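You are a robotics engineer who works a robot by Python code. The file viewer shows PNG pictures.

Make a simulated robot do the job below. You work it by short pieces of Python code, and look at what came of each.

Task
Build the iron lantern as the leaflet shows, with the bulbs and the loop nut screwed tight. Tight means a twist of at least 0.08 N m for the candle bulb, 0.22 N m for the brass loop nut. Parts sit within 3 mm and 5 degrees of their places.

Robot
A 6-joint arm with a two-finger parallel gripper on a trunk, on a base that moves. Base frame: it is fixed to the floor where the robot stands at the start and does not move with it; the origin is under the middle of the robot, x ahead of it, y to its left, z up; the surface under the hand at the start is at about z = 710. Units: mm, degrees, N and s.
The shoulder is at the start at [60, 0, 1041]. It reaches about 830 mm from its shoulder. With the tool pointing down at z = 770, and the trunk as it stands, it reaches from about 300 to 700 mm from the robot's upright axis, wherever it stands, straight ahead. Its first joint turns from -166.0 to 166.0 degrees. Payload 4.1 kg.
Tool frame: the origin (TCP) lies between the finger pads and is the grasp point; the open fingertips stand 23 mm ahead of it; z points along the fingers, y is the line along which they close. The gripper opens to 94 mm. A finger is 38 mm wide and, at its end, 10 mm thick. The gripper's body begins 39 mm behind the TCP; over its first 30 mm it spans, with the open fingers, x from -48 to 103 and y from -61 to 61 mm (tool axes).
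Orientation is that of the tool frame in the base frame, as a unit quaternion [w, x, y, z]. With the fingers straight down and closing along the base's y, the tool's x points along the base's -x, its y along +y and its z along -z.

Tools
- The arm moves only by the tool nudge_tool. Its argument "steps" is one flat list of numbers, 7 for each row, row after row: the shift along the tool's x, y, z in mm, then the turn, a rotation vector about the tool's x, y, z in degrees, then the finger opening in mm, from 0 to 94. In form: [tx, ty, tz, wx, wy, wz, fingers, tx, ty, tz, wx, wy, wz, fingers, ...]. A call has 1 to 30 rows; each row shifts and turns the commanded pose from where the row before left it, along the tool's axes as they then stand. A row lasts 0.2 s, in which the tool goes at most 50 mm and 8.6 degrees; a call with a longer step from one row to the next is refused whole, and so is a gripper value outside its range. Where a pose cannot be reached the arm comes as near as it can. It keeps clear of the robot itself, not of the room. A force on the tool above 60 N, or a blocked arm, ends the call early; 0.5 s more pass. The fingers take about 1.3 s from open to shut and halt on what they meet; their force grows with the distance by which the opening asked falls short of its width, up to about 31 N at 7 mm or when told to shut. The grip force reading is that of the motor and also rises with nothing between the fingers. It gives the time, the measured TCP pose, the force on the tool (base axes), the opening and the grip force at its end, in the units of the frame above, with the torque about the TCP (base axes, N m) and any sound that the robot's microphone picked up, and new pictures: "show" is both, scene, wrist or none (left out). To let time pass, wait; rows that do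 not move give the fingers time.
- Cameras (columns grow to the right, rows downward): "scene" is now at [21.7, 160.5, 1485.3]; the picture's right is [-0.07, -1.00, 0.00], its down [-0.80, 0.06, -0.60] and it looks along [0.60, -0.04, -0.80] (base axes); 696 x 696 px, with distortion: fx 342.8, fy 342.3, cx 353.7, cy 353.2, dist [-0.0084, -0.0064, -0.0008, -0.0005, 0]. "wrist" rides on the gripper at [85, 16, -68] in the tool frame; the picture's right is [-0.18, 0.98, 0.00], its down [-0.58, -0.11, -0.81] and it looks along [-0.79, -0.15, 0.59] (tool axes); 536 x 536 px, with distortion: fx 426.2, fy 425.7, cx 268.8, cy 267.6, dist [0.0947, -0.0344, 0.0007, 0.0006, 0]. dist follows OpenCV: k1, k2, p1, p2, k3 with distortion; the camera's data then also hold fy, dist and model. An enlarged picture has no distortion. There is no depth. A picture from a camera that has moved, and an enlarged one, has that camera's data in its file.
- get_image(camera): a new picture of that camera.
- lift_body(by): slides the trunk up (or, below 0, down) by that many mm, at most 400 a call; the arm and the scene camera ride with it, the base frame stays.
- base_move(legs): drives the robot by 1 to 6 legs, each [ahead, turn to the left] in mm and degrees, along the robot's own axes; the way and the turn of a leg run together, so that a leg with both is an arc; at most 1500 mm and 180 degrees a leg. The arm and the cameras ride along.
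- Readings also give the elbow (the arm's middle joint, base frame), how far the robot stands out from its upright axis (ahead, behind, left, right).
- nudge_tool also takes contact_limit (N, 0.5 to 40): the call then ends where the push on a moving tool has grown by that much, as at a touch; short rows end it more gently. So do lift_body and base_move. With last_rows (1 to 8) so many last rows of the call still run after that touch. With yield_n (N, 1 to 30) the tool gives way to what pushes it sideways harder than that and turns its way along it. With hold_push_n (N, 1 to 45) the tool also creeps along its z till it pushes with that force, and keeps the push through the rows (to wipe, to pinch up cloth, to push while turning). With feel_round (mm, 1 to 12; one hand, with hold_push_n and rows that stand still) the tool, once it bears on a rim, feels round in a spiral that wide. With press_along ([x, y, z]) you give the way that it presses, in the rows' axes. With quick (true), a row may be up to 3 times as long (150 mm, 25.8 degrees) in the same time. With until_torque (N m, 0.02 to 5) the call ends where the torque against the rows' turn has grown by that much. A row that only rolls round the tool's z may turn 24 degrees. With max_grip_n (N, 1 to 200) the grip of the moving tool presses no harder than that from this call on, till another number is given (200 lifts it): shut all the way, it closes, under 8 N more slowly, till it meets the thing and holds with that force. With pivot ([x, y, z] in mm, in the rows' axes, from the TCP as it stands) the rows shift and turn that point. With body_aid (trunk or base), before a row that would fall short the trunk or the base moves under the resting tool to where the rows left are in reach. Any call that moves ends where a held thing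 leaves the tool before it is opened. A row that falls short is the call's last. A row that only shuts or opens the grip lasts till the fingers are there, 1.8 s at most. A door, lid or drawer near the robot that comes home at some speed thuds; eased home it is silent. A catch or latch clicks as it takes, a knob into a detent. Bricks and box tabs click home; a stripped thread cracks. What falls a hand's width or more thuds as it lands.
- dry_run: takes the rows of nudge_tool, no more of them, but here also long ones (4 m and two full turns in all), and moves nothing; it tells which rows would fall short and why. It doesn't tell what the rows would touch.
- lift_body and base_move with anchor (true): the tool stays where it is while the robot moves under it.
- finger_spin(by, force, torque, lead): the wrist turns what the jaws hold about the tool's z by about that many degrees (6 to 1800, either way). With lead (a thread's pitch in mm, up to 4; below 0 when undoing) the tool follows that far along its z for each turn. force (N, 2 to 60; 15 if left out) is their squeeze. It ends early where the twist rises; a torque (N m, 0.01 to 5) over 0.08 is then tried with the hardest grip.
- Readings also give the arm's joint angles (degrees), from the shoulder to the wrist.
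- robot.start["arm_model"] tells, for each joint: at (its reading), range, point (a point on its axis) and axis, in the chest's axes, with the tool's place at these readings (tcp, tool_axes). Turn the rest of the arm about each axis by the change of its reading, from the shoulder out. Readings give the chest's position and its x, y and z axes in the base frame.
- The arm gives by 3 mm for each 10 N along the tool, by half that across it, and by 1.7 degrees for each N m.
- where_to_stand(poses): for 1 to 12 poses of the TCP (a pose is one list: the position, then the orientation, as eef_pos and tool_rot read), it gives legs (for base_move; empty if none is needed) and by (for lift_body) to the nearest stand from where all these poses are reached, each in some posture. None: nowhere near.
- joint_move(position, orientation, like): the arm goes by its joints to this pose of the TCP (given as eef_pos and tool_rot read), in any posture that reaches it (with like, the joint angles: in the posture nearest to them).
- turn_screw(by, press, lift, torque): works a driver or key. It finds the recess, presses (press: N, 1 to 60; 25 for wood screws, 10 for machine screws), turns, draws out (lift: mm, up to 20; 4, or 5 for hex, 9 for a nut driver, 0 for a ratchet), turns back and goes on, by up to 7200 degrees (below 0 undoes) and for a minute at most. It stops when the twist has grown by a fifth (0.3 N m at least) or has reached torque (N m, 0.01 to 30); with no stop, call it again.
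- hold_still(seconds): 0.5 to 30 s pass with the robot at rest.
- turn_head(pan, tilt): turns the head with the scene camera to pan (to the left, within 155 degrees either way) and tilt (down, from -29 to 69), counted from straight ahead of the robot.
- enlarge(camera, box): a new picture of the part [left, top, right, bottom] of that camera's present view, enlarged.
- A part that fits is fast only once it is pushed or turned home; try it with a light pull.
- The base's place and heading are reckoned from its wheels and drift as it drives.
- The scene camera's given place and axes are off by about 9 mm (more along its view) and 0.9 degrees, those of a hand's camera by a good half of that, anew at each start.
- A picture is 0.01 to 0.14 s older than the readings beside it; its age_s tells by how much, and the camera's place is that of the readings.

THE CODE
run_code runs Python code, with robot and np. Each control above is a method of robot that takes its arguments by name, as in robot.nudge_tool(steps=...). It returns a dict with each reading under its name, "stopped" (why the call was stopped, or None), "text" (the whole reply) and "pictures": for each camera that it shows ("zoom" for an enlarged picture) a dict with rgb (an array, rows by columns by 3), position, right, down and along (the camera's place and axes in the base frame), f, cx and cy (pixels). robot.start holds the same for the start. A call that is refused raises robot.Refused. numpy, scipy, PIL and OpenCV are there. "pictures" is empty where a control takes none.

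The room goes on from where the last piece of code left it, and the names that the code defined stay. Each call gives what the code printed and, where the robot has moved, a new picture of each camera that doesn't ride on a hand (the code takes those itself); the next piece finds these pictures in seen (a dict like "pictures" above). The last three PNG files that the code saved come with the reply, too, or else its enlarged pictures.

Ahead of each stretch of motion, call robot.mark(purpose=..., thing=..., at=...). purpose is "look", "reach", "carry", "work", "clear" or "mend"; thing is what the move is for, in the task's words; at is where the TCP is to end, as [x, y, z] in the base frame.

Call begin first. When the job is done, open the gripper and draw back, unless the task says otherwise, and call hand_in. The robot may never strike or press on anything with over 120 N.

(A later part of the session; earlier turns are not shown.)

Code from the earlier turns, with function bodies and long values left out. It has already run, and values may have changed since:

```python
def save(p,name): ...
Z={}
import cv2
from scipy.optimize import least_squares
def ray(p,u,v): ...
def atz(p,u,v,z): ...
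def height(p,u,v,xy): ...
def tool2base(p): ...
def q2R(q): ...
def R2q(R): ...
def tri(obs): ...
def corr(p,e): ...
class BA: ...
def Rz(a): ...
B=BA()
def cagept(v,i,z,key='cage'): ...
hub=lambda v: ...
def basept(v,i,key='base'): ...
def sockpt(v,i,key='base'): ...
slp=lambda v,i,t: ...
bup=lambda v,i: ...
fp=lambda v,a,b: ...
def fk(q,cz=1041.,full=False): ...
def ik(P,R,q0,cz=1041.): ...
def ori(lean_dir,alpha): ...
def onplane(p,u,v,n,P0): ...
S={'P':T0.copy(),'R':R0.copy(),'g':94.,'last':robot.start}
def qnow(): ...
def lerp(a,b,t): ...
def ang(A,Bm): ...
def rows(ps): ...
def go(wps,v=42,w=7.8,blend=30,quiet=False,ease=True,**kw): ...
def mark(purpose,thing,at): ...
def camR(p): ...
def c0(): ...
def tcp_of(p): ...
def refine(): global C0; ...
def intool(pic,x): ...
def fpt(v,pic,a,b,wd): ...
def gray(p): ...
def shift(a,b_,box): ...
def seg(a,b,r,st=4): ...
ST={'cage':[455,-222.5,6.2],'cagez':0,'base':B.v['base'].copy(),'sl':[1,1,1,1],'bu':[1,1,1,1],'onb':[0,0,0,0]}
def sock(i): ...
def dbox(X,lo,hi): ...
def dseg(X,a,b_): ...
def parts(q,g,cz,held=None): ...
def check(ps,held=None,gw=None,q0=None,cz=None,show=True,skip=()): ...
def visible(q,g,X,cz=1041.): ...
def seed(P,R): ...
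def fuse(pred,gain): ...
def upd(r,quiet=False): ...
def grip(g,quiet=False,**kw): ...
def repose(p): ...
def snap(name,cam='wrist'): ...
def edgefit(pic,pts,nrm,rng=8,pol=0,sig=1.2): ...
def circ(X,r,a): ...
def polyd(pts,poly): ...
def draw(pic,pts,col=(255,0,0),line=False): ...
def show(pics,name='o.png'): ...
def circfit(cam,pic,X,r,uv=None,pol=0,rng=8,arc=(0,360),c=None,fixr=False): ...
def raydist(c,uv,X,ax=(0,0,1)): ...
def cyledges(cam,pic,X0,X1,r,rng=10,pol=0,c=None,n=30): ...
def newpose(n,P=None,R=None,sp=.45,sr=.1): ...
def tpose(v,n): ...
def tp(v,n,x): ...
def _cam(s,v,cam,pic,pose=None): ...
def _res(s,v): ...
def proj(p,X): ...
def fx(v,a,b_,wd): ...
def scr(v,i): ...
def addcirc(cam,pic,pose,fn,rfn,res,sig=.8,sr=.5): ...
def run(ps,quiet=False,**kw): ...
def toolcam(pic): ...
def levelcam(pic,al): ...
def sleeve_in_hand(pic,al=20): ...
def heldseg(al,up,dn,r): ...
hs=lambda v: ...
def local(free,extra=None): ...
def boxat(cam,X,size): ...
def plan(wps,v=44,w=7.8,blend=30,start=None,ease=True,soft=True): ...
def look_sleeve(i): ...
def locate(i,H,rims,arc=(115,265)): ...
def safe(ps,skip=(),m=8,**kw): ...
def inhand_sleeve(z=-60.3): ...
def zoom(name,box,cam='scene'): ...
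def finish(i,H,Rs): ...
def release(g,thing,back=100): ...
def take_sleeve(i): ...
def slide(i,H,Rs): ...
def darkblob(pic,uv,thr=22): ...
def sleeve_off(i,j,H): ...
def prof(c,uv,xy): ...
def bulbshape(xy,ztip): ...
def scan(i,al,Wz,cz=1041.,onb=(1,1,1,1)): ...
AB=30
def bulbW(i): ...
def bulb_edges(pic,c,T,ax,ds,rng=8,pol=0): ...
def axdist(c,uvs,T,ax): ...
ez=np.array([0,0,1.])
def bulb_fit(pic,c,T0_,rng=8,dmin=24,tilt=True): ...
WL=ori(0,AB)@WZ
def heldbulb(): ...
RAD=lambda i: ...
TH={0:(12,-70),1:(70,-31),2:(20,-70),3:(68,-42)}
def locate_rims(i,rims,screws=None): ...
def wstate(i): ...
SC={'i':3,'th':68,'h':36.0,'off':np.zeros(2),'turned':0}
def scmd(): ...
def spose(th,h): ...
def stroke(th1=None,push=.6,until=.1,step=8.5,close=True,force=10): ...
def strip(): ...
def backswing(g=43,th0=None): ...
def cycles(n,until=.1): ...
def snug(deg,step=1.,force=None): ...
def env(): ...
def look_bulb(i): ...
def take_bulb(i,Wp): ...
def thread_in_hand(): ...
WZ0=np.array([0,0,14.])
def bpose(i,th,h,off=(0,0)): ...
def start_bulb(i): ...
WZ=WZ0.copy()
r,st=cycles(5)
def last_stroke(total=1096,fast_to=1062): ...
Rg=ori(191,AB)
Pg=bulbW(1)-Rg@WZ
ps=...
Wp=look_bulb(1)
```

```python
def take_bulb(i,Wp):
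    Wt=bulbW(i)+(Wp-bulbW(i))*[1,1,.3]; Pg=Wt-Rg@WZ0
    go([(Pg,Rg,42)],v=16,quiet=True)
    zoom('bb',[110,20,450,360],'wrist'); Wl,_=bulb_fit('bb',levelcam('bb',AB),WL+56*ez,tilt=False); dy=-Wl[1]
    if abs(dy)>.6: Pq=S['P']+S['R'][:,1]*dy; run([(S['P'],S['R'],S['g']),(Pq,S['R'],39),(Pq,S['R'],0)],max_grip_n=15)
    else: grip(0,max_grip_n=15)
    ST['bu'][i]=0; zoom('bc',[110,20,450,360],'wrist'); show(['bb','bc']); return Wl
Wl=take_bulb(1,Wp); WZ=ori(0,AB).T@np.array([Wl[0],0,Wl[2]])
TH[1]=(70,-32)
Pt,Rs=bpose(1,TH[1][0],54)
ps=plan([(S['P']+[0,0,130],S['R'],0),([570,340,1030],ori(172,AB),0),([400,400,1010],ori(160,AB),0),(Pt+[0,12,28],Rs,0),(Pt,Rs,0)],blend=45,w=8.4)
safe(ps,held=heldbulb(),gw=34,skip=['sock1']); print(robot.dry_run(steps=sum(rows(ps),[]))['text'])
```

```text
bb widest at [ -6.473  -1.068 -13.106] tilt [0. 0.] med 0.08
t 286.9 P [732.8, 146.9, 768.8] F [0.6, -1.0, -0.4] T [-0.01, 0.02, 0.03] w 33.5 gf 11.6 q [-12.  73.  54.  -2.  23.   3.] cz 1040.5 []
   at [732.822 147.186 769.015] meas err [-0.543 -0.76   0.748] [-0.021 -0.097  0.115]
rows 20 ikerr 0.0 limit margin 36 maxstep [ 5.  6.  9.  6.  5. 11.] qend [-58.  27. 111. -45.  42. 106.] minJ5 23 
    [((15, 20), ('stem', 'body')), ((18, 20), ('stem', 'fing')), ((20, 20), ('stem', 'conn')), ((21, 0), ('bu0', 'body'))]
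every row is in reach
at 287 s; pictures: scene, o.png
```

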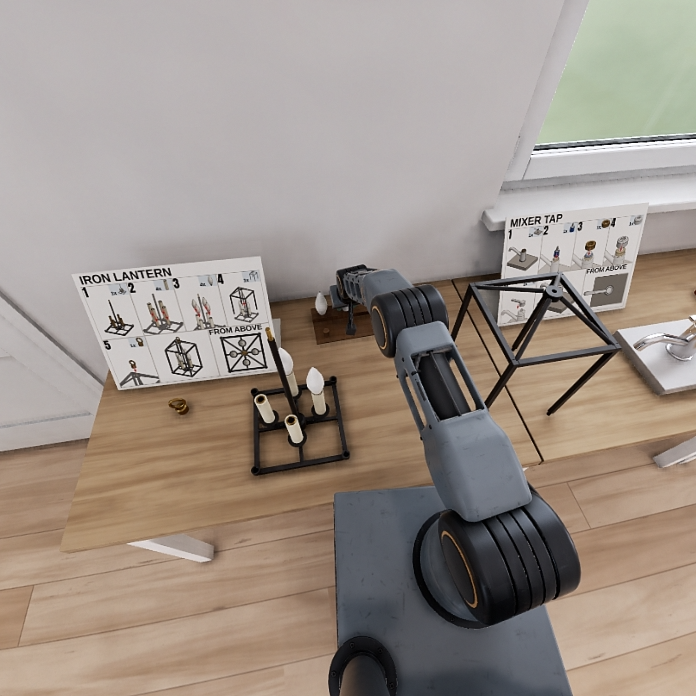

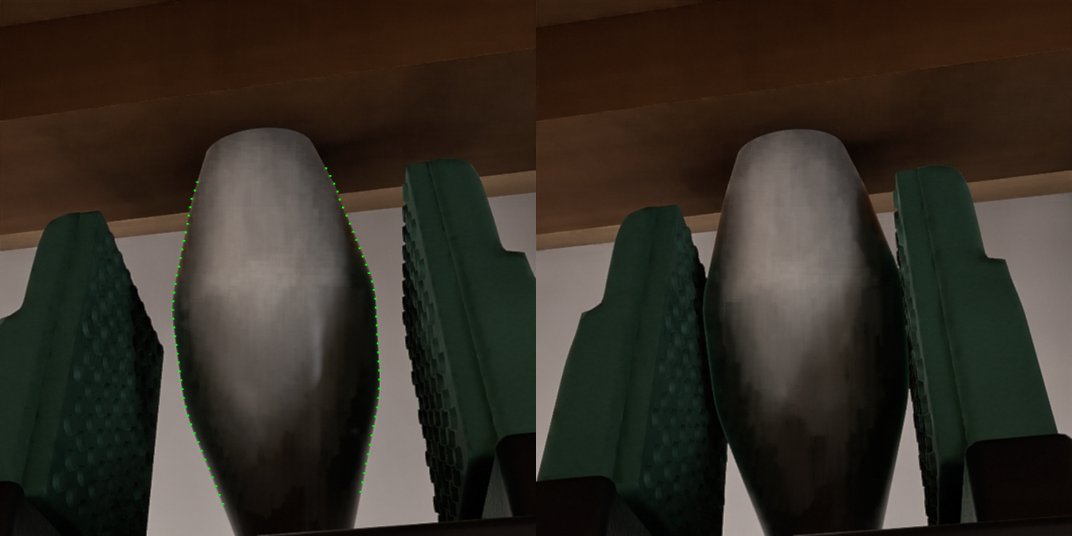

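```python
ps=plan([(S['P']+[0,0,130],S['R'],0),([570,340,1030],ori(172,AB),0),([400,400,1010],ori(160,AB),0),(Pt+[0,12,28],Rs,0),(Pt,Rs,0)],blend=45,w=8.4,v=38)
mark('carry','candle bulb',Pt+[0,0,-18]); run(ps)
def over_socket(i):
    global WZ
    snap('cur'); thread_in_hand(); c=levelcam('th',AB); rr=circfit('wc','th',[Wl[0],0,Wl[2]-37.5],5.75,pol=-1,rng=7,arc=(-70,55),c=c,fixr=True)
    WZ=ori(0,AB).T@np.array([(Wl[0]+rr[0][0])/2,rr[0][1],Wl[2]])
    c=B.cam(B.v,'wc','cur'); draw('cur',proj(c,[sock(j) for j in range(4)])); zoom('s9',boxat('scene',sock(i)+[0,0,60],90))
    c=B.cam(B.v,'sc','s9'); draw('s9',np.array([proj(c,S['P']+S['R']@(np.array(scr(B.v,k))*[s_,1,1])) for k in range(4) for s_ in (1,-1)])); show(['cur','th','s9'],'z.png')
over_socket(1); n=locate_rims(1,[1])
```

```text
t 291.7 P [369.3, 341.4, 924.1] F [0.1, 0.2, -0.5] T [0.01, 0.0, 0.01] w 33.4 gf 15.3 q [-58.  27. 111. -46.  42. 107.] cz 1040.5 []
   at [369.798 341.417 923.77 ] meas err [-0.393 -0.553 -1.382] [ 0.009 -0.09  -0.188]
th circle [ -6.587  -0.312 -50.606] r 5.75 uv [269.992 229.884] med 0.25 58
p21r1 circle [378.469 339.758 857.339] r 6.19 uv [270.593 176.996] med 0.29 60
cost 1.3225045430221964 8
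p21 [-0.607  0.095 -1.008  0.003  0.015  0.   ] +- [0.65 0.27 0.48 0.1  0.1  0.1 ]
W offset [-0.801 -0.1   51.824]
at 292 s; pictures: scene, z.png, o.png
```

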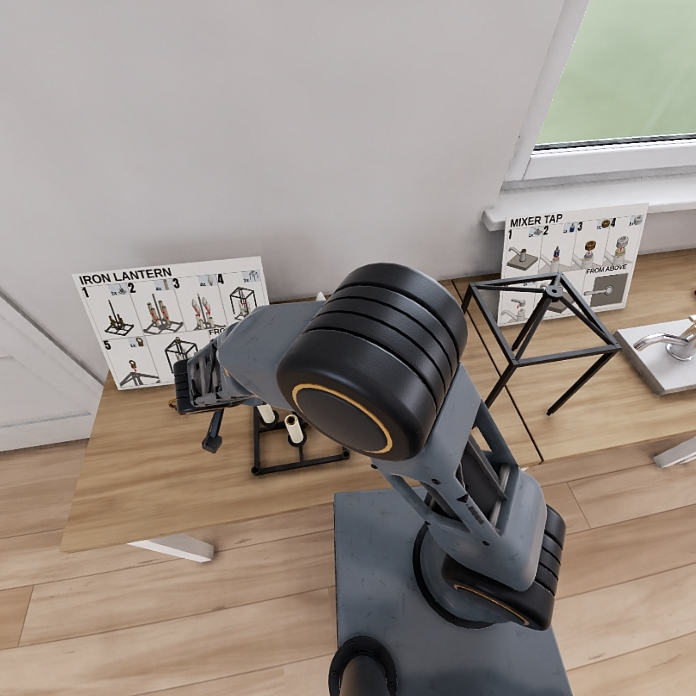

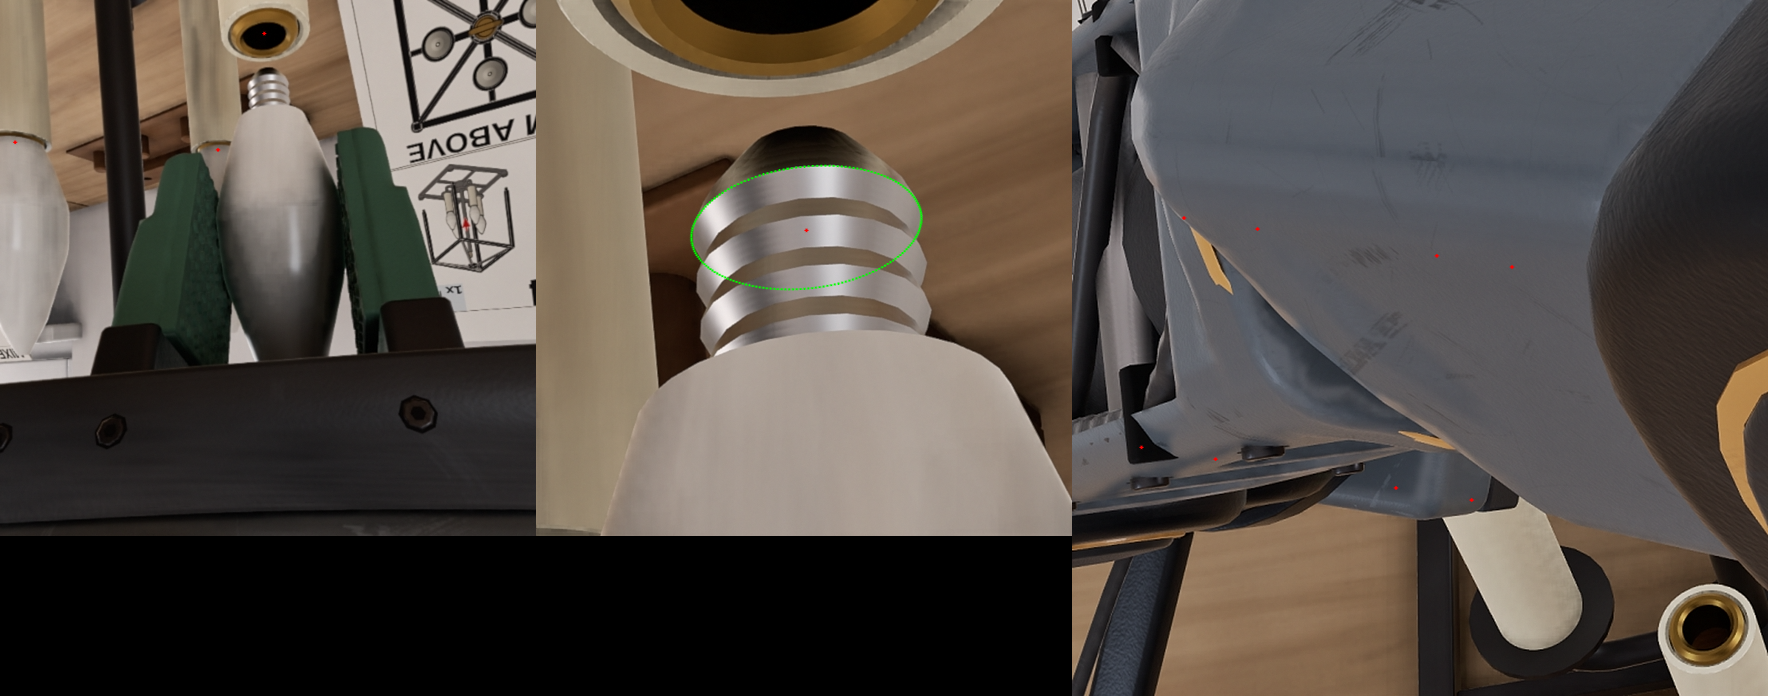

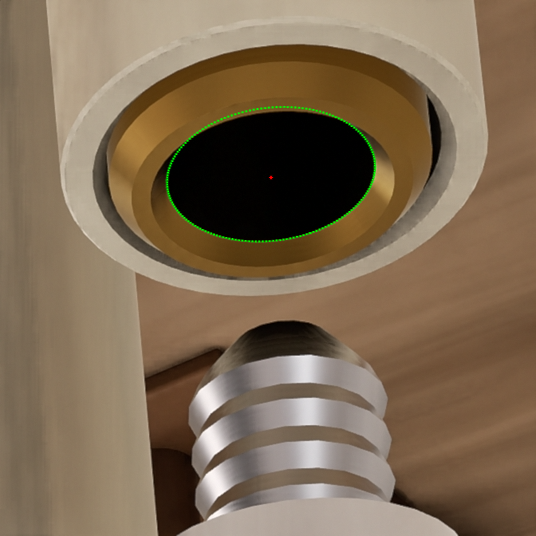

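```python
S['P']=S['P']+Rz(166)@np.array([.4,0,.3])
start_bulb(1)
safe([(*bpose(1,t,h),44) for h in (36,28) for t in np.linspace(70,-32,13)[::1 if h==36 else -1]],skip=['sock1'],m=7)
if abs(SC['h']-36)<1.6:
    mark('work','candle bulb',bpose(1,-32,28)[0])
    STR=[]; strip(); r,st=stroke(push=1.2,close=False); strip()
```

```text
t 293.8 P [370.6, 341.3, 911.8] F [-1.1, -0.6, 0.5] T [-0.04, 0.1, -0.02] w 33.4 gf 15.2 q [-58.  29. 111. -47.  41. 109.] cz 1040.4 ["stopped in row 8: the force on the tool changed by as much as was asked; the commanded pose now lies on the row's line, as far along as the tool got"]
   at [370.222 341.218 911.202] meas err [ 0.219 -0.379  8.257] [-0.104  0.032 -0.203]
  W [ 0.207 -0.426 40.256] theta 69.9 F [-1.1 -0.6  0.5] T about W [-0.031  0.089 -0.015] grip 33.4 15.2
rows 25 ikerr 0.0 limit margin 4 maxstep [1. 2. 4. 4. 5. 6.] qend [-58.  30. 111. -49.  39. 110.] minJ5 39 
    [((10, 1), ('stem', 'fing')), ((15, 0), ('stem', 'body')), ((19, 0), ('stem', 'conn')), ((23, 14), ('lbulb0', 'fing'))]
at 294 s; pictures: scene, z.png
```

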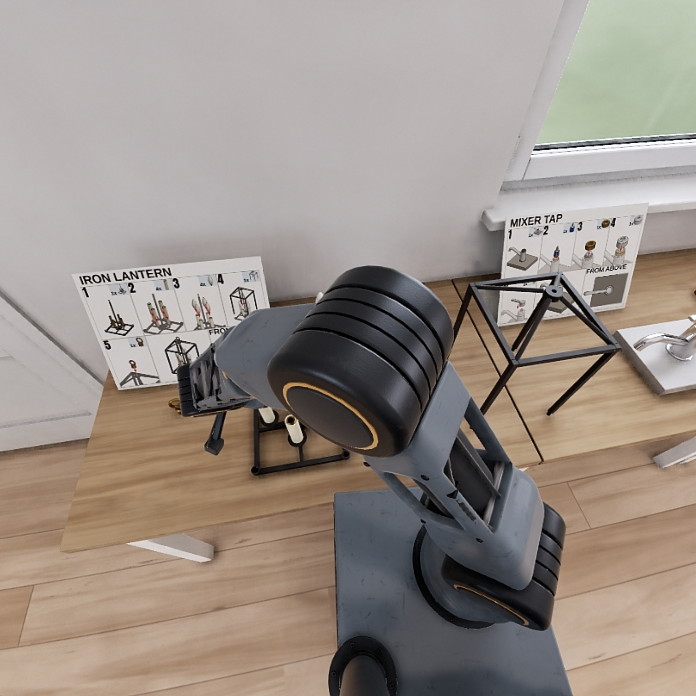

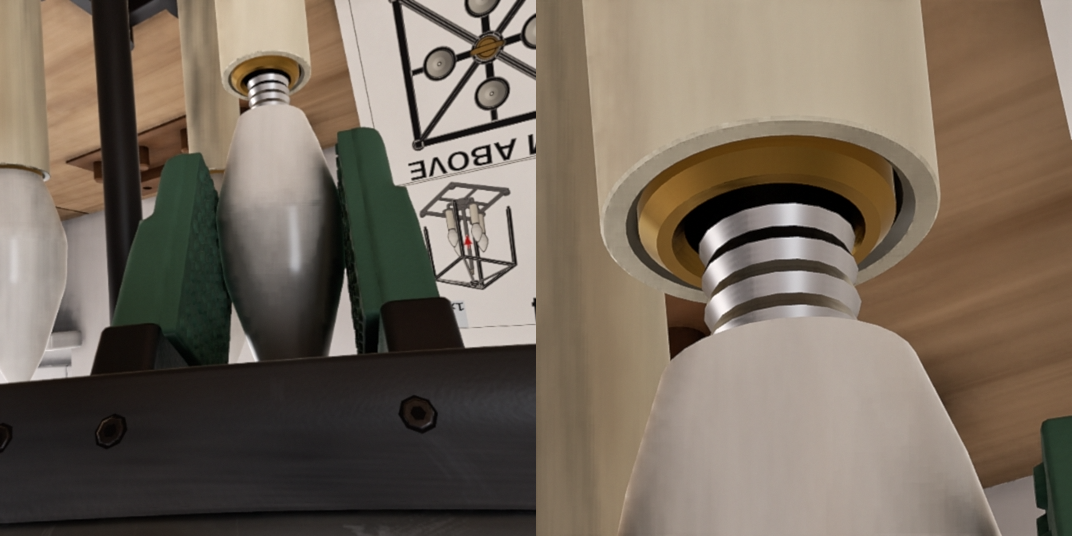

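```python
def start_again(i,sh):
    th=TH[i][0]; h0=SC['h']; off=SC['A']+np.array(sh)
    ps=[(*SC['cmd'],0)]+[(*bpose(i,th,h,off),0) for h in np.arange(h0-.3,31.5,-1.4)]
    r=run(ps,contact_limit=4.5); st=wstate(i)
    SC.update(h=st[0][2],hb=st[0][2],A=off.copy(),Bo=off.copy()); SC['cmd']=spose(th,SC['h'])
    snap('cur'); zoom('b3d',[205,20,345,160],'wrist'); show(['cur','b3d'],'z.png')
start_again(1,[-.7,-.4])
if abs(SC['h']-36)<1.6:
    mark('work','candle bulb',bpose(1,-32,28)[0])
    STR=[]; strip(); r,st=stroke(push=1.2,close=False); strip()
```

```text
t 295.2 P [370.2, 343.0, 907.7] F [-0.1, -1.1, 0.9] T [0.0, 0.0, 0.03] w 33.4 gf 14.9 q [-58.  29. 111. -48.  40. 109.] cz 1040.5 ["stopped in row 5: the force on the tool changed by as much as was asked; the commanded pose now lies on the row's line, as far along as the tool got"]
   at [370.514 342.331 908.269] meas err [1.211 1.134 5.769] [-0.084 -0.016  0.233]
  W [ 0.52   0.741 37.328] theta 70.3 F [-0.1 -1.1  0.9] T about W [0.016 0.004 0.037] grip 33.4 14.9
  W [ 0.101 -0.394 36.406] theta -31.8 F [ 0.1 -0.2  3. ] T about W [ 0.031 -0.046 -0.011] grip 33.4 15.7
  t 298.0 turned 102 bulb h 36.61 None
at 298 s; pictures: scene, z.png, o.png
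```

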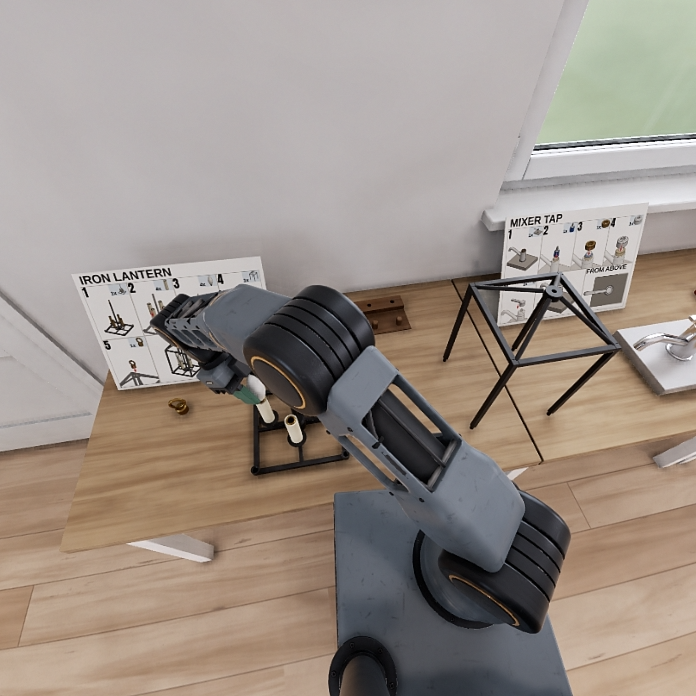

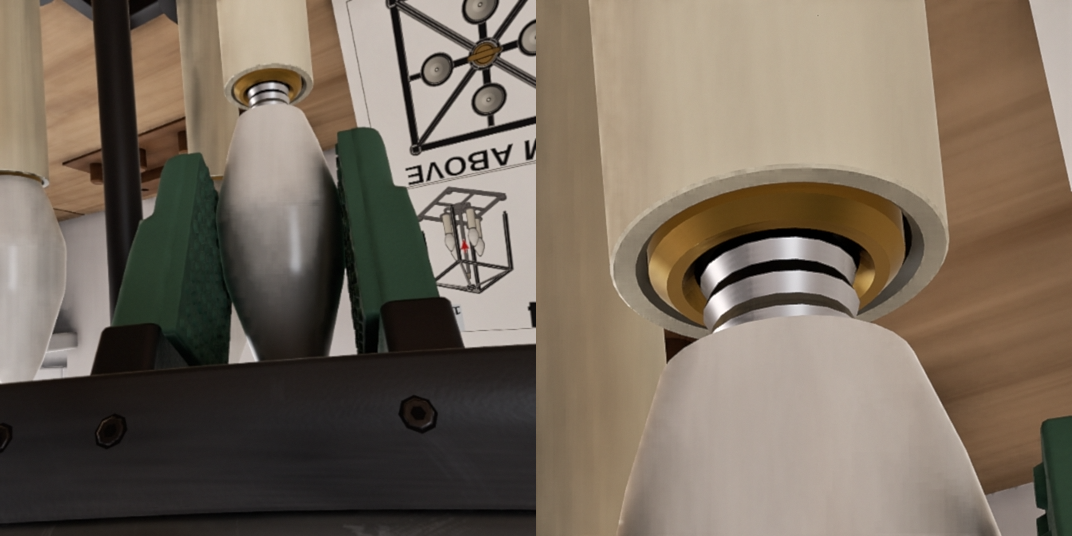

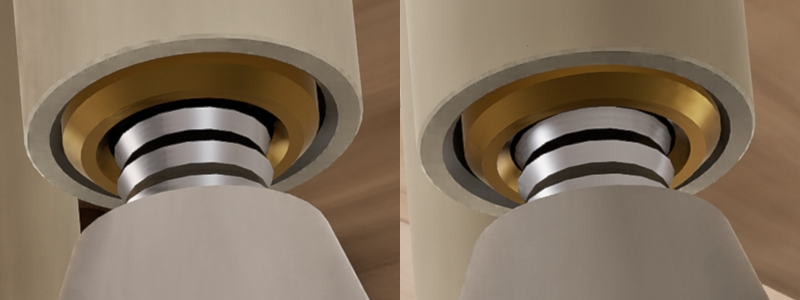

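```python
WZ=WZ0.copy(); SC['hb']=36.2
r,st=cycles(5)
```

```text
W [ 1.202  1.242 37.228] theta 70.3 F [-0.3 -0.3 -0.2] T about W [ 0.003  0.005 -0.057] grip 43.5 0.0
  W [ 0.719  0.051 34.82 ] theta -31.8 F [-3.5 -3.4  0.3] T about W [-0.007  0.017 -0.018] grip 33.5 8.9
  t 306.3 turned 204 bulb h 35.48 None
  W [ 0.968  0.731 36.114] theta 70.1 F [ 1.1 -0.7  0.3] T about W [0.009 0.015 0.033] grip 43.1 0.0
  W [ 0.527 -0.707 35.696] theta -31.8 F [-3.4 -2.7  2.3] T about W [-0.023  0.102 -0.007] grip 33.4 8.0
  t 315.0 turned 306 bulb h 34.76 None
  W [ 1.57   0.053 34.953] theta 70.1 F [ 0.   0.2 -0.3] T about W [-0.013 -0.002 -0.011] grip 43.1 0.1
  W [ 0.142 -0.708 33.708] theta -32.2 F [-2.7 -1.5  0.7] T about W [0.033 0.115 0.012] grip 33.3 8.5
  t 322.7 turned 408 bulb h 34.04 None
  W [ 0.986 -0.437 34.596] theta 70.4 F [-0.1 -0.1 -0.6] T about W [ 0.     0.005 -0.009] grip 42.5 0.1
  W [-0.038 -0.588 34.069] theta -31.8 F [-2.  -5.1  0.3] T about W [0.074 0.145 0.027] grip 33.7 8.8
  t 330.5 turned 510 bulb h 33.32 None
  W [ 0.945  0.705 34.52 ] theta 70.0 F [-0.9  0.1 -0.1] T about W [ 0.009 -0.062  0.001] grip 43.4 0.1
  W [ 1.319 -0.79  33.601] theta -31.7 F [-2.1  0.2  5.8] T about W [-0.015 -0.083 -0.016] grip 33.3 8.3
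  t 338.7 turned 612 bulb h 32.60 None
at 339 s; pictures: scene, o.png
```

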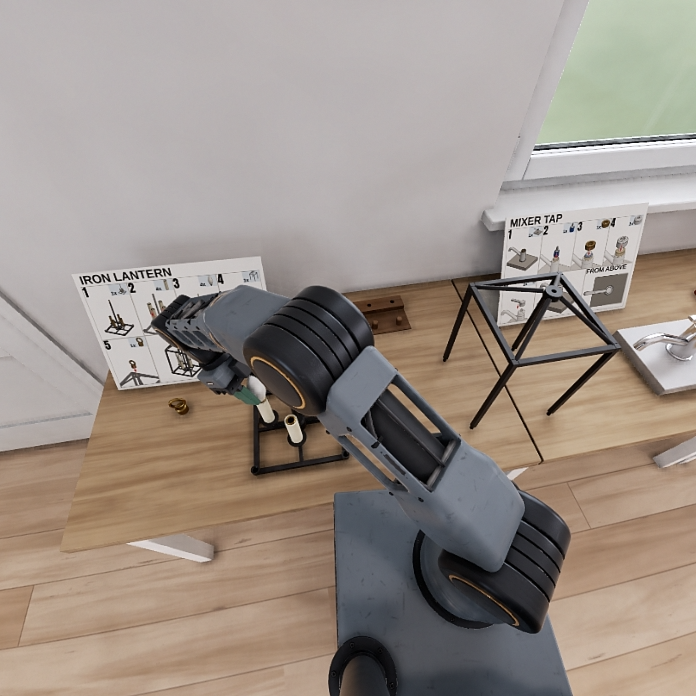

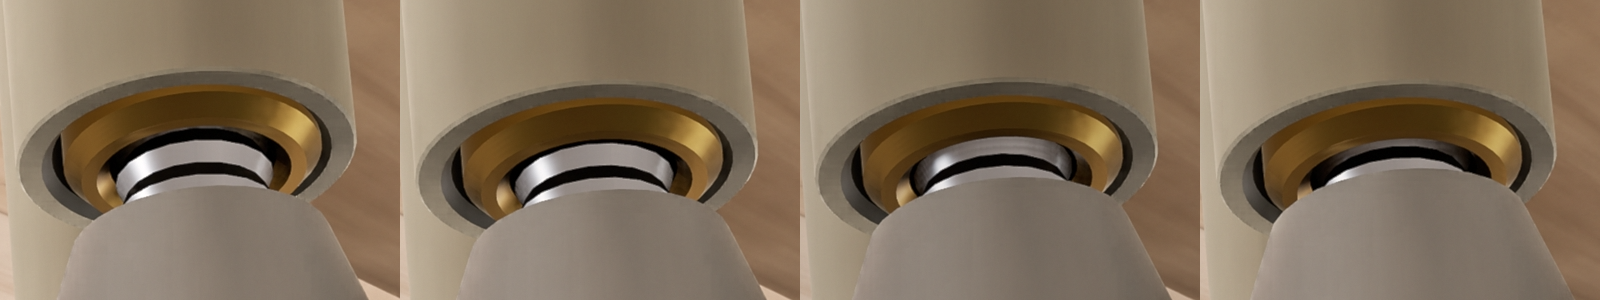

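```python
SC['hb']-=.8
r,st=cycles(4)
if not r['stopped']: st=last_stroke()
```

```text
W [ 0.263  1.271 33.022] theta 70.2 F [ 0.1 -0.3 -0.7] T about W [0.032 0.006 0.002] grip 43.0 0.1
  W [ 0.726  0.668 31.869] theta -32.3 F [-0.4  2.  -0.1] T about W [0.065 0.035 0.039] grip 33.5 8.5
  t 346.6 turned 714 bulb h 31.08 None
  W [ 0.923  0.435 32.527] theta 70.3 F [ 0.2  0.2 -0.6] T about W [ 0.007 -0.002 -0.002] grip 42.4 0.2
  W [ 0.921 -0.018 30.4  ] theta -32.0 F [-4.   1.2 -0.4] T about W [0.023 0.063 0.039] grip 33.3 8.5
  t 354.0 turned 816 bulb h 30.36 None
  W [ 1.125  0.427 31.418] theta 70.3 F [0.7 0.  0.6] T about W [-0.019  0.043 -0.031] grip 43.4 0.0
  W [ 0.183  0.369 31.134] theta -32.2 F [-3.1 -4.4  3.4] T about W [ 0.005 -0.088  0.026] grip 33.5 9.1
  t 362.1 turned 918 bulb h 29.64 None
  W [ 1.368  1.78  29.521] theta 70.2 F [-0.2 -0.6 -1. ] T about W [-0.004  0.001  0.054] grip 43.5 0.0
  W [ 0.313  0.274 30.131] theta -32.0 F [-1.3 -2.6  3.1] T about W [0.031 0.025 0.02 ] grip 33.5 8.8
  t 369.9 turned 1020 bulb h 28.92 None
  W [ 0.205  1.601 28.943] theta 56.2 F [ 0.7  0.  -0.3] T about W [-0.021  0.017  0.018] grip 42.4 0.1
  W [ 0.63  -0.353 30.347] theta -19.5 F [-2.1 -2.3 -0.1] T about W [ 0.037 -0.005  0.211] grip 33.7 8.7
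at 379 s; pictures: scene, o.png
```

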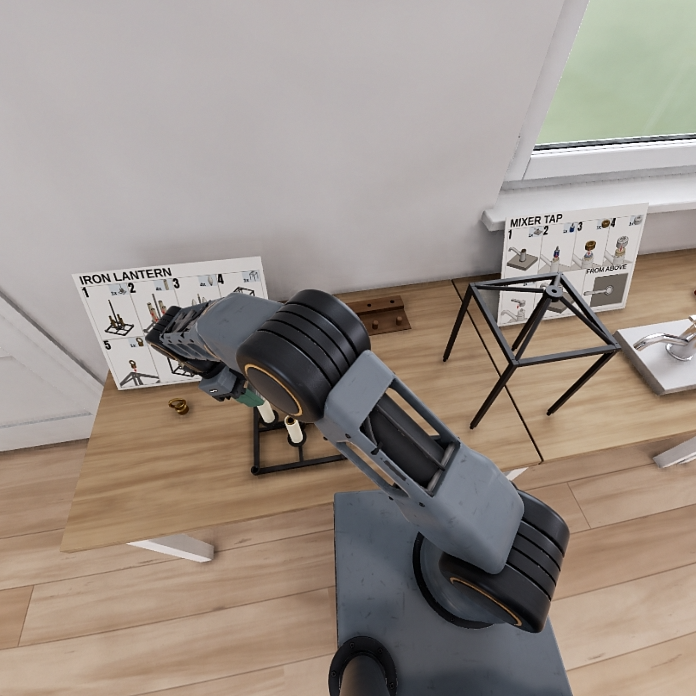

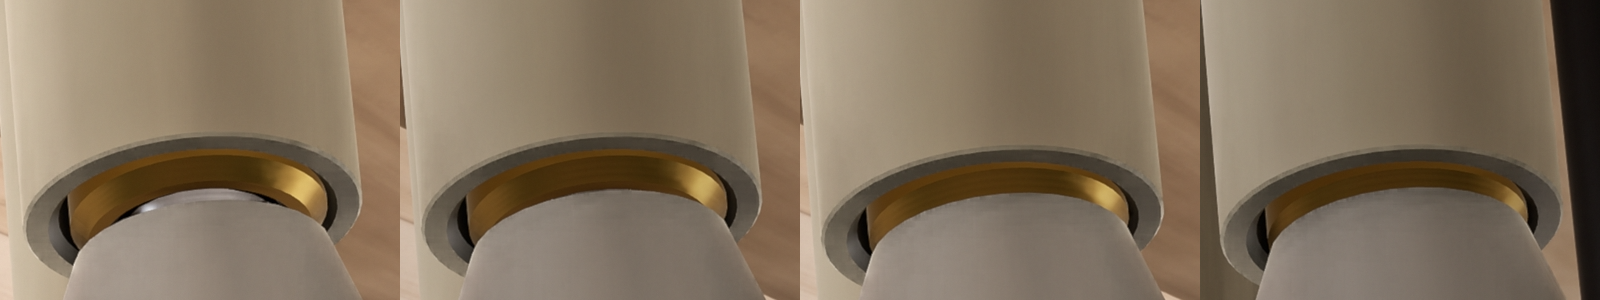

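```python
release(44,'candle bulb',80); ST['onb'][1]=1
Rg=ori(197,AB); Pg=bulbW(0)-Rg@WZ0
ps=plan([(S['P']-S['R'][:,2]*120,S['R'],46),([560,360,1035],ori(140,AB),54),(Pg-Rg[:,2]*140,Rg,58),(Pg-Rg[:,2]*30,Rg,58)],blend=45,w=8.4,v=40)
safe(ps,skip=['sock1','bu0'],m=1); safe(ps[4:],skip=['bu0'])
mark('reach','candle bulb',Pg); run(ps)
Wp=look_bulb(0)
zoom('s9',[255,325,375,445]); print(shift('s7','s9',[420,280,490,350]),shift('s7','s9',[50,5,130,110])); save(Z['s9'],'z.png')
```

```text
rows 23 ikerr 0.0 limit margin 12 maxstep [ 4.  6. 10. 13. 10. 22.] qend [-18.  69.  58.  -2.  23.   3.] minJ5 21 
    [((4, 0), ('lbulb1', 'body')), ((4, 1), ('lbulb1', 'fing')), ((10, 0), ('lbulb1', 'conn')), ((23, 0), ('lbulb0', 'fing'))]
rows 19 ikerr 0.0 limit margin 12 maxstep [ 4.  6.  8. 13. 10. 22.] qend [-18.  69.  58.  -2.  23.   3.] minJ5 21 
    [((45, 0), ('lbulb1', 'fing')), ((49, 11), ('leaf', 'fing')), ((50, 11), ('lbulb0', 'cam')), ((74, 10), ('stem', 'fore'))]
t 384.7 P [708.9, 216.4, 794.8] F [0.6, 0.7, 0.0] T [0.02, 0.0, -0.01] w 56.6 gf 0.1 q [-18.  69.  58.  -0.  23.   1.] cz 1040.5 []
   at [709.971 215.69  794.783] meas err [0.058 2.781 0.291] [ 0.384 -0.162  0.392]
ba widest at [730.044 218.958 755.159] tilt [-0.     0.005] med 0.09
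vs model [-0.916 -0.8   -1.272]
(array([-0.403,  0.004], dtype=float32), 0.9951881170272827) (array([-1.803, -0.463], dtype=float32), 0.9541112184524536)
at 385 s; pictures: scene, o.png, z.png
```

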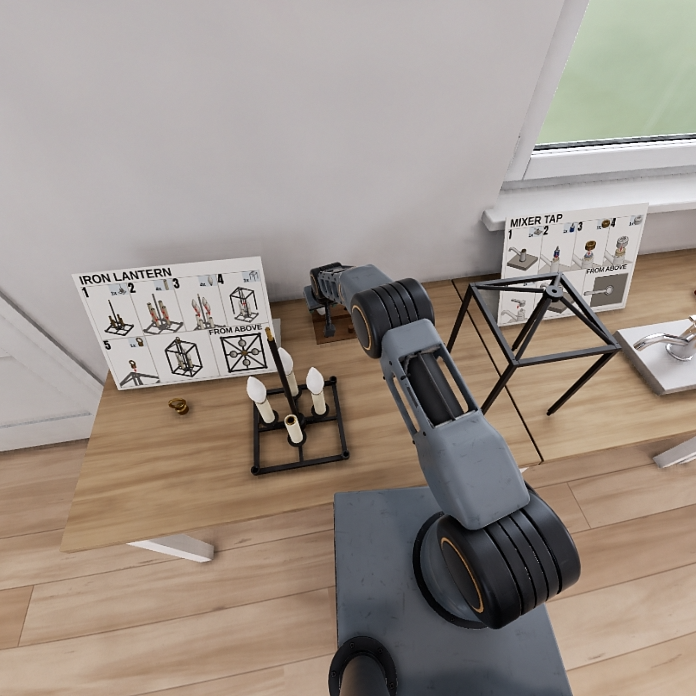

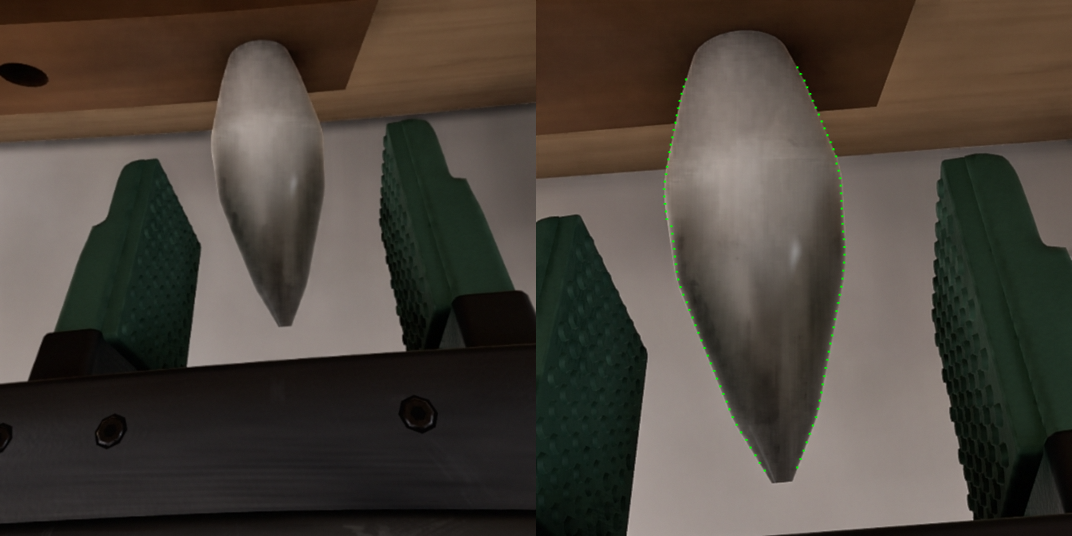

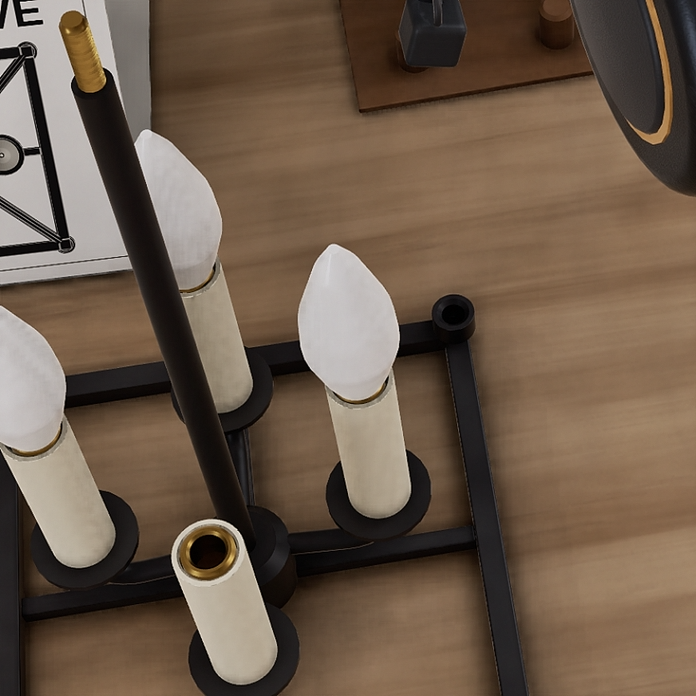

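```python
def update_base(use=(0,1,2,3)):
    zoom('bn',[225,320,385,480]); c0_=B.cam(B.v,'sc','base'); c1=B.cam(B.v,'sc','bn'); A=[];Bq=[]
    for i in use:
        X=basept(B.v,i); u=proj(c0_,X); l,t=np.round(u).astype(int)-24
        A_=gray(Z['base'])[t:t+48,l:l+48]; Bb=gray(Z['bn'])[t-14:t+62,l-14:l+62]; m=cv2.matchTemplate(Bb,A_,cv2.TM_CCOEFF_NORMED); _,mx,_,(x,y)=cv2.minMaxLoc(m)
        if mx<.93 or not(0<x<m.shape[1]-1 and 0<y<m.shape[0]-1): print('corner',i,'hidden',round(mx,2)); continue
        d=np.array([x-14+(m[y,x-1]-m[y,x+1])/(2*(m[y,x-1]-2*m[y,x]+m[y,x+1])),y-14+(m[y-1,x]-m[y+1,x])/(2*(m[y-1,x]-2*m[y,x]+m[y+1,x]))])
        A.append(i);Bq.append(atz(c1,*(u+d),X[2])[:2])
    f=least_squares(lambda x:np.concatenate([basept({**B.v,'base':x},i)[:2]-b for i,b in zip(A,Bq)]),B.v['base']); B.v['base2']=f.x; B.pr['base2']=(f.x.copy(),np.array([.3,.3,.1])); ST['base']=f.x.copy(); ST['key']='base2'; print('base moved',f.x-B.v['base'],'res',f.fun)
update_base()
Wl=take_bulb(0,Wp); WZ=ori(0,AB).T@np.array([Wl[0],0,Wl[2]])
TH[2]=(22,-71.5)
Pt,Rs=bpose(2,TH[2][0],54)
ps=plan([(S['P']+[0,0,120],S['R'],0),([520,150,1020],ori(205,AB),0),([335,175,1020],ori(208,AB),0),(Pt+[-8,-4,40],Rs,0),(Pt,Rs,0)],blend=45,w=8.4,v=36)
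safe(ps,held=heldbulb(),gw=34,skip=['sock2']); print(robot.dry_run(steps=sum(rows(ps),[]))['text'])
q=check(ps,show=False)
check([(*bpose(2,t,h),44) for h in (36,28) for t in np.linspace(*TH[2],12)[::1 if h==36 else -1]],skip=['sock2'],q0=q)
```

```text
corner 0 hidden 0.29
base moved [ 0.25   0.414 -0.173] res [ 0.05  -0.056 -0.001  0.018 -0.05   0.039]
bb widest at [ -6.509  -0.644 -13.174] tilt [0. 0.] med 0.08
t 386.7 P [723.4, 215.9, 767.8] F [0.0, 0.8, -0.3] T [-0.01, -0.02, 0.02] w 33.6 gf 11.7 q [-18.  76.  48.  -2.  26.   3.] cz 1040.5 []
   at [723.615 216.755 768.381] meas err [-0.224 -0.775 -0.809] [-0.066  0.024  0.014]
rows 23 ikerr 0.0 limit margin 4 maxstep [ 7.  8. 11. 12.  3. 17.] qend [-52.   9. 139. -69.  12.  89.] minJ5 12 
    [((26, 23), ('stem', 'fing')), ((31, 23), ('lbulb3', 'fing')), ((35, 23), ('stem', 'conn')), ((37, 23), ('stem', 'held'))]
every row is in reach
rows 23 ikerr 0.0 limit margin 8 maxstep [ 2.  2.  3. 12.  5.  4.] qend [-52.  13. 139. -93.  12. 114.] minJ5 12 
    [((10, 9), ('stem', 'fing')), ((13, 12), ('lbulb1', 'body')), ((14, 11), ('stem', 'body')), ((20, 13), ('stem', 'conn'))]
at 387 s; pictures: scene, o.png
```

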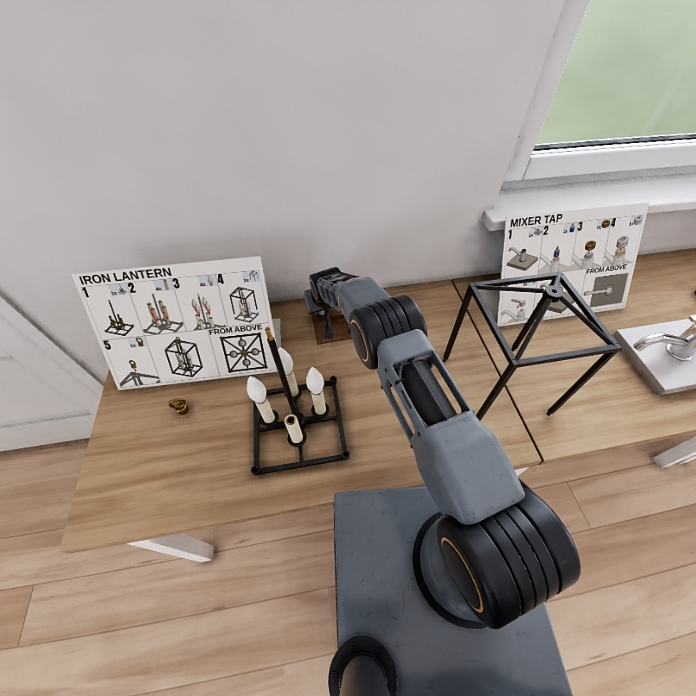

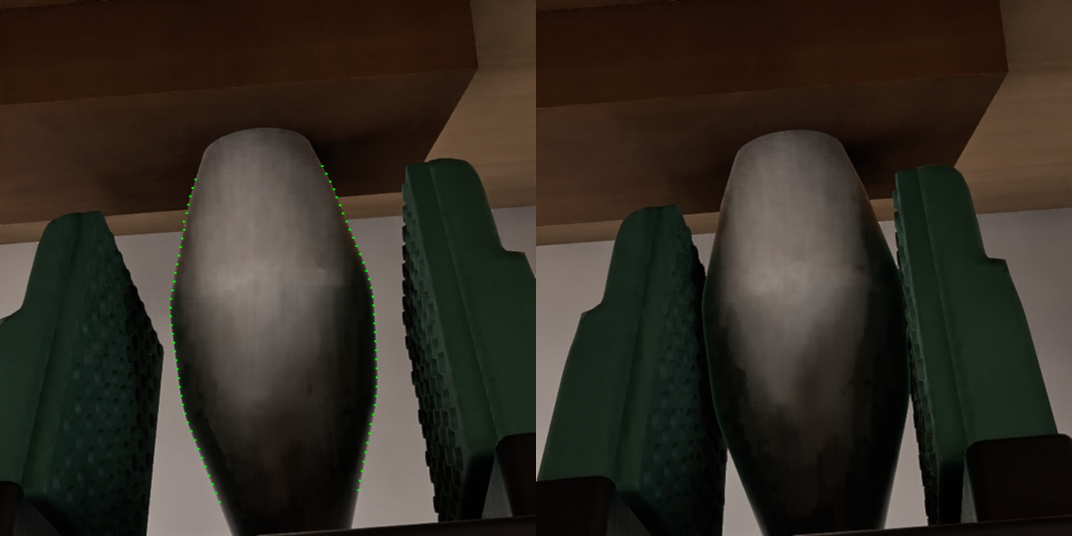

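```python
cw=B.cam(B.v,'wc','w7','p19'); cs=B.cam(B.v,'sc','s0'); Kp,e=tri([(cw,419,100),(cs,334,492)]); print(Kp,e)
for th in (22,15,5):
    P,R=bpose(2,th,28); X=np.array([Kp+[0,-y,0] for y in range(0,100,5)]+[Kp+[-x,0,0] for x in range(0,100,5)]); print(th,dbox((X-P)@R,[28,-4,-105],[104,36,-48]).min())
ps=plan([(S['P']+[0,0,120],S['R'],0),([520,150,1030],ori(205,AB),0),([338,182,1045],ori(205,AB),0),(Pt+[-6,-2,45],Rs,0),(Pt,Rs,0)],blend=45,w=8.4,v=36)
safe(ps,held=heldbulb(),gw=34,skip=['sock2']); print(robot.dry_run(steps=sum(rows(ps+[(*bpose(2,22,28),0),(*bpose(2,10,28),0),(*bpose(2,-30,28),0),(*bpose(2,-71,28),0)]),[]))['text'])
```

```text
[196.462 196.105 804.025] [1.951 1.951]
22 90.33566620739477
15 92.64920691650194
5 100.61308261223888
rows 23 ikerr 0.0 limit margin 7 maxstep [ 7.  8. 11. 13.  3. 14.] qend [-52.   9. 139. -69.  12.  89.] minJ5 12 
    [((26, 23), ('stem', 'fing')), ((31, 23), ('lbulb3', 'fing')), ((35, 23), ('stem', 'conn')), ((37, 22), ('stem', 'held'))]
every row is in reach
at 387 s; pictures: scene
```

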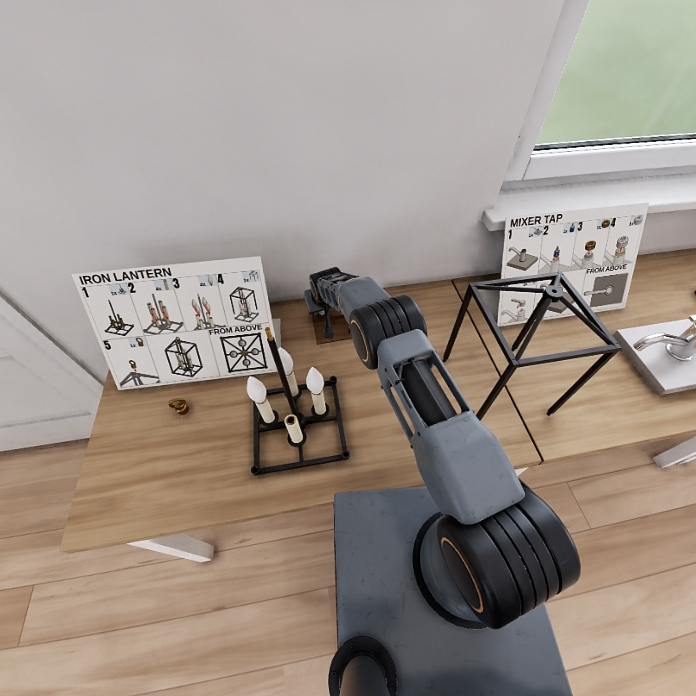

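```python
mark('carry','candle bulb',Pt+[0,0,-18]); run(ps)
over_socket(2); n=locate_rims(2,[2])
```

```text
t 391.7 P [319.9, 275.0, 925.0] F [0.0, -0.4, 0.1] T [-0.01, 0.01, -0.02] w 33.5 gf 15.1 q [-52.   9. 139. -70.  12.  90.] cz 1040.5 []
   at [319.877 274.593 924.762] meas err [ 0.242  1.039 -0.295] [-0.039 -0.068  0.043]
th circle [ -6.923  -0.061 -50.674] r 5.75 uv [265.966 232.852] med 0.25 60
p22r2 circle [326.699 277.382 857.339] r 6.16 uv [270.551 149.607] med 0.30 60
cost 0.6358757600922909 8
p22 [-0.374 -0.228 -0.666 -0.006  0.01  -0.   ] +- [0.58 0.27 0.44 0.1  0.1  0.1 ]
W offset [-0.006  0.802 53.086]
at 392 s; pictures: scene, z.png, o.png
```

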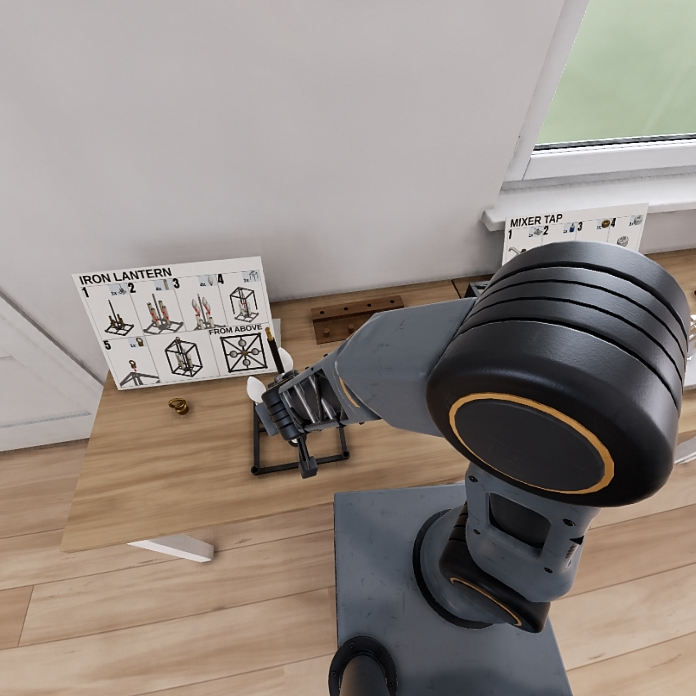

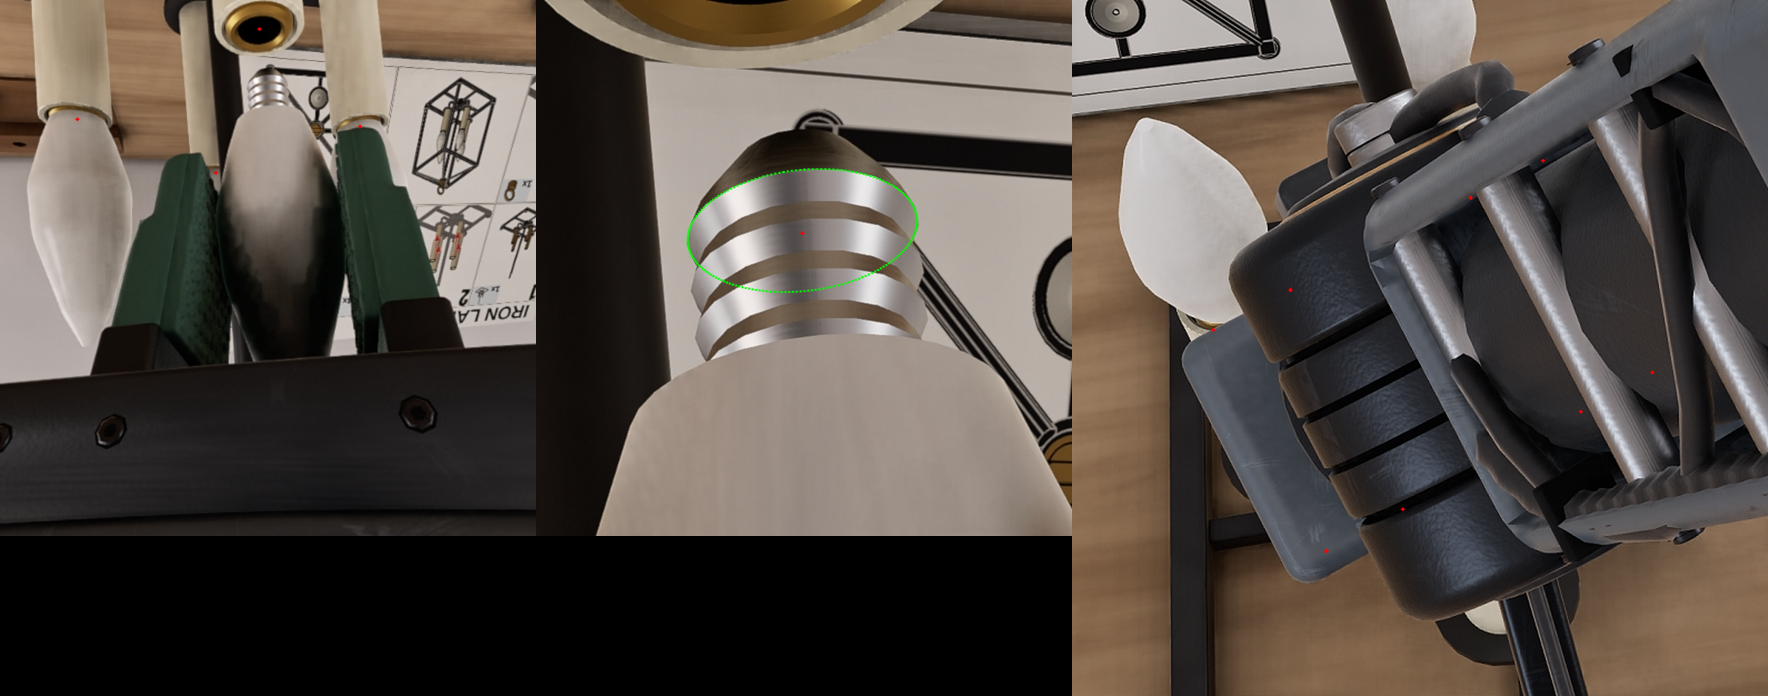

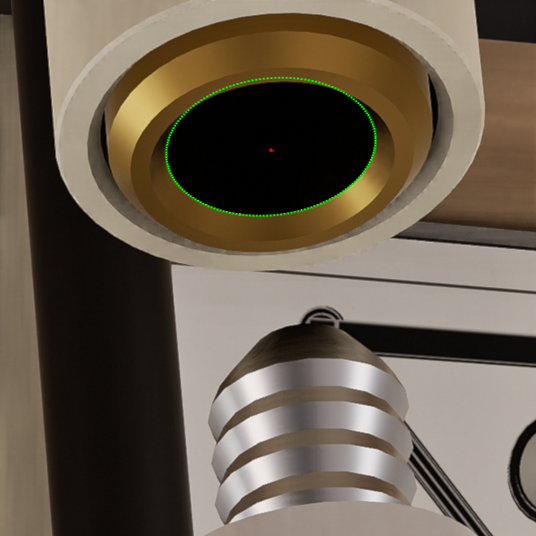

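```python
start_bulb(2)
if abs(SC['h']-36.2)<1.6:
    mark('work','candle bulb',bpose(2,-71,28)[0])
    STR=[]; strip(); r,st=stroke(push=1.2,close=False); strip()
```

```text
t 394.0 P [320.3, 272.6, 907.2] F [0.4, 0.4, 1.3] T [-0.02, -0.02, 0.0] w 33.5 gf 14.7 q [-52.  12. 139. -87.  12. 107.] cz 1040.5 ["stopped in row 9: the force on the tool changed by as much as was asked; the commanded pose now lies on the row's line, as far along as the tool got"]
   at [320.462 273.062 907.651] meas err [ 0.944 -0.496  4.638] [-0.055 -0.142  0.058]
  W [ 0.973 -0.503 36.65 ] theta 22.1 F [0.4 0.4 1.3] T about W [-0.029 -0.007 -0.001] grip 33.5 14.7
  W [-0.141 -0.516 35.275] theta -71.3 F [ 3.7 -1.8  3.9] T about W [0.047 0.04  0.003] grip 33.5 14.9
  t 396.6 turned 94 bulb h 35.99 None
at 397 s; pictures: scene, z.png, o.png
```

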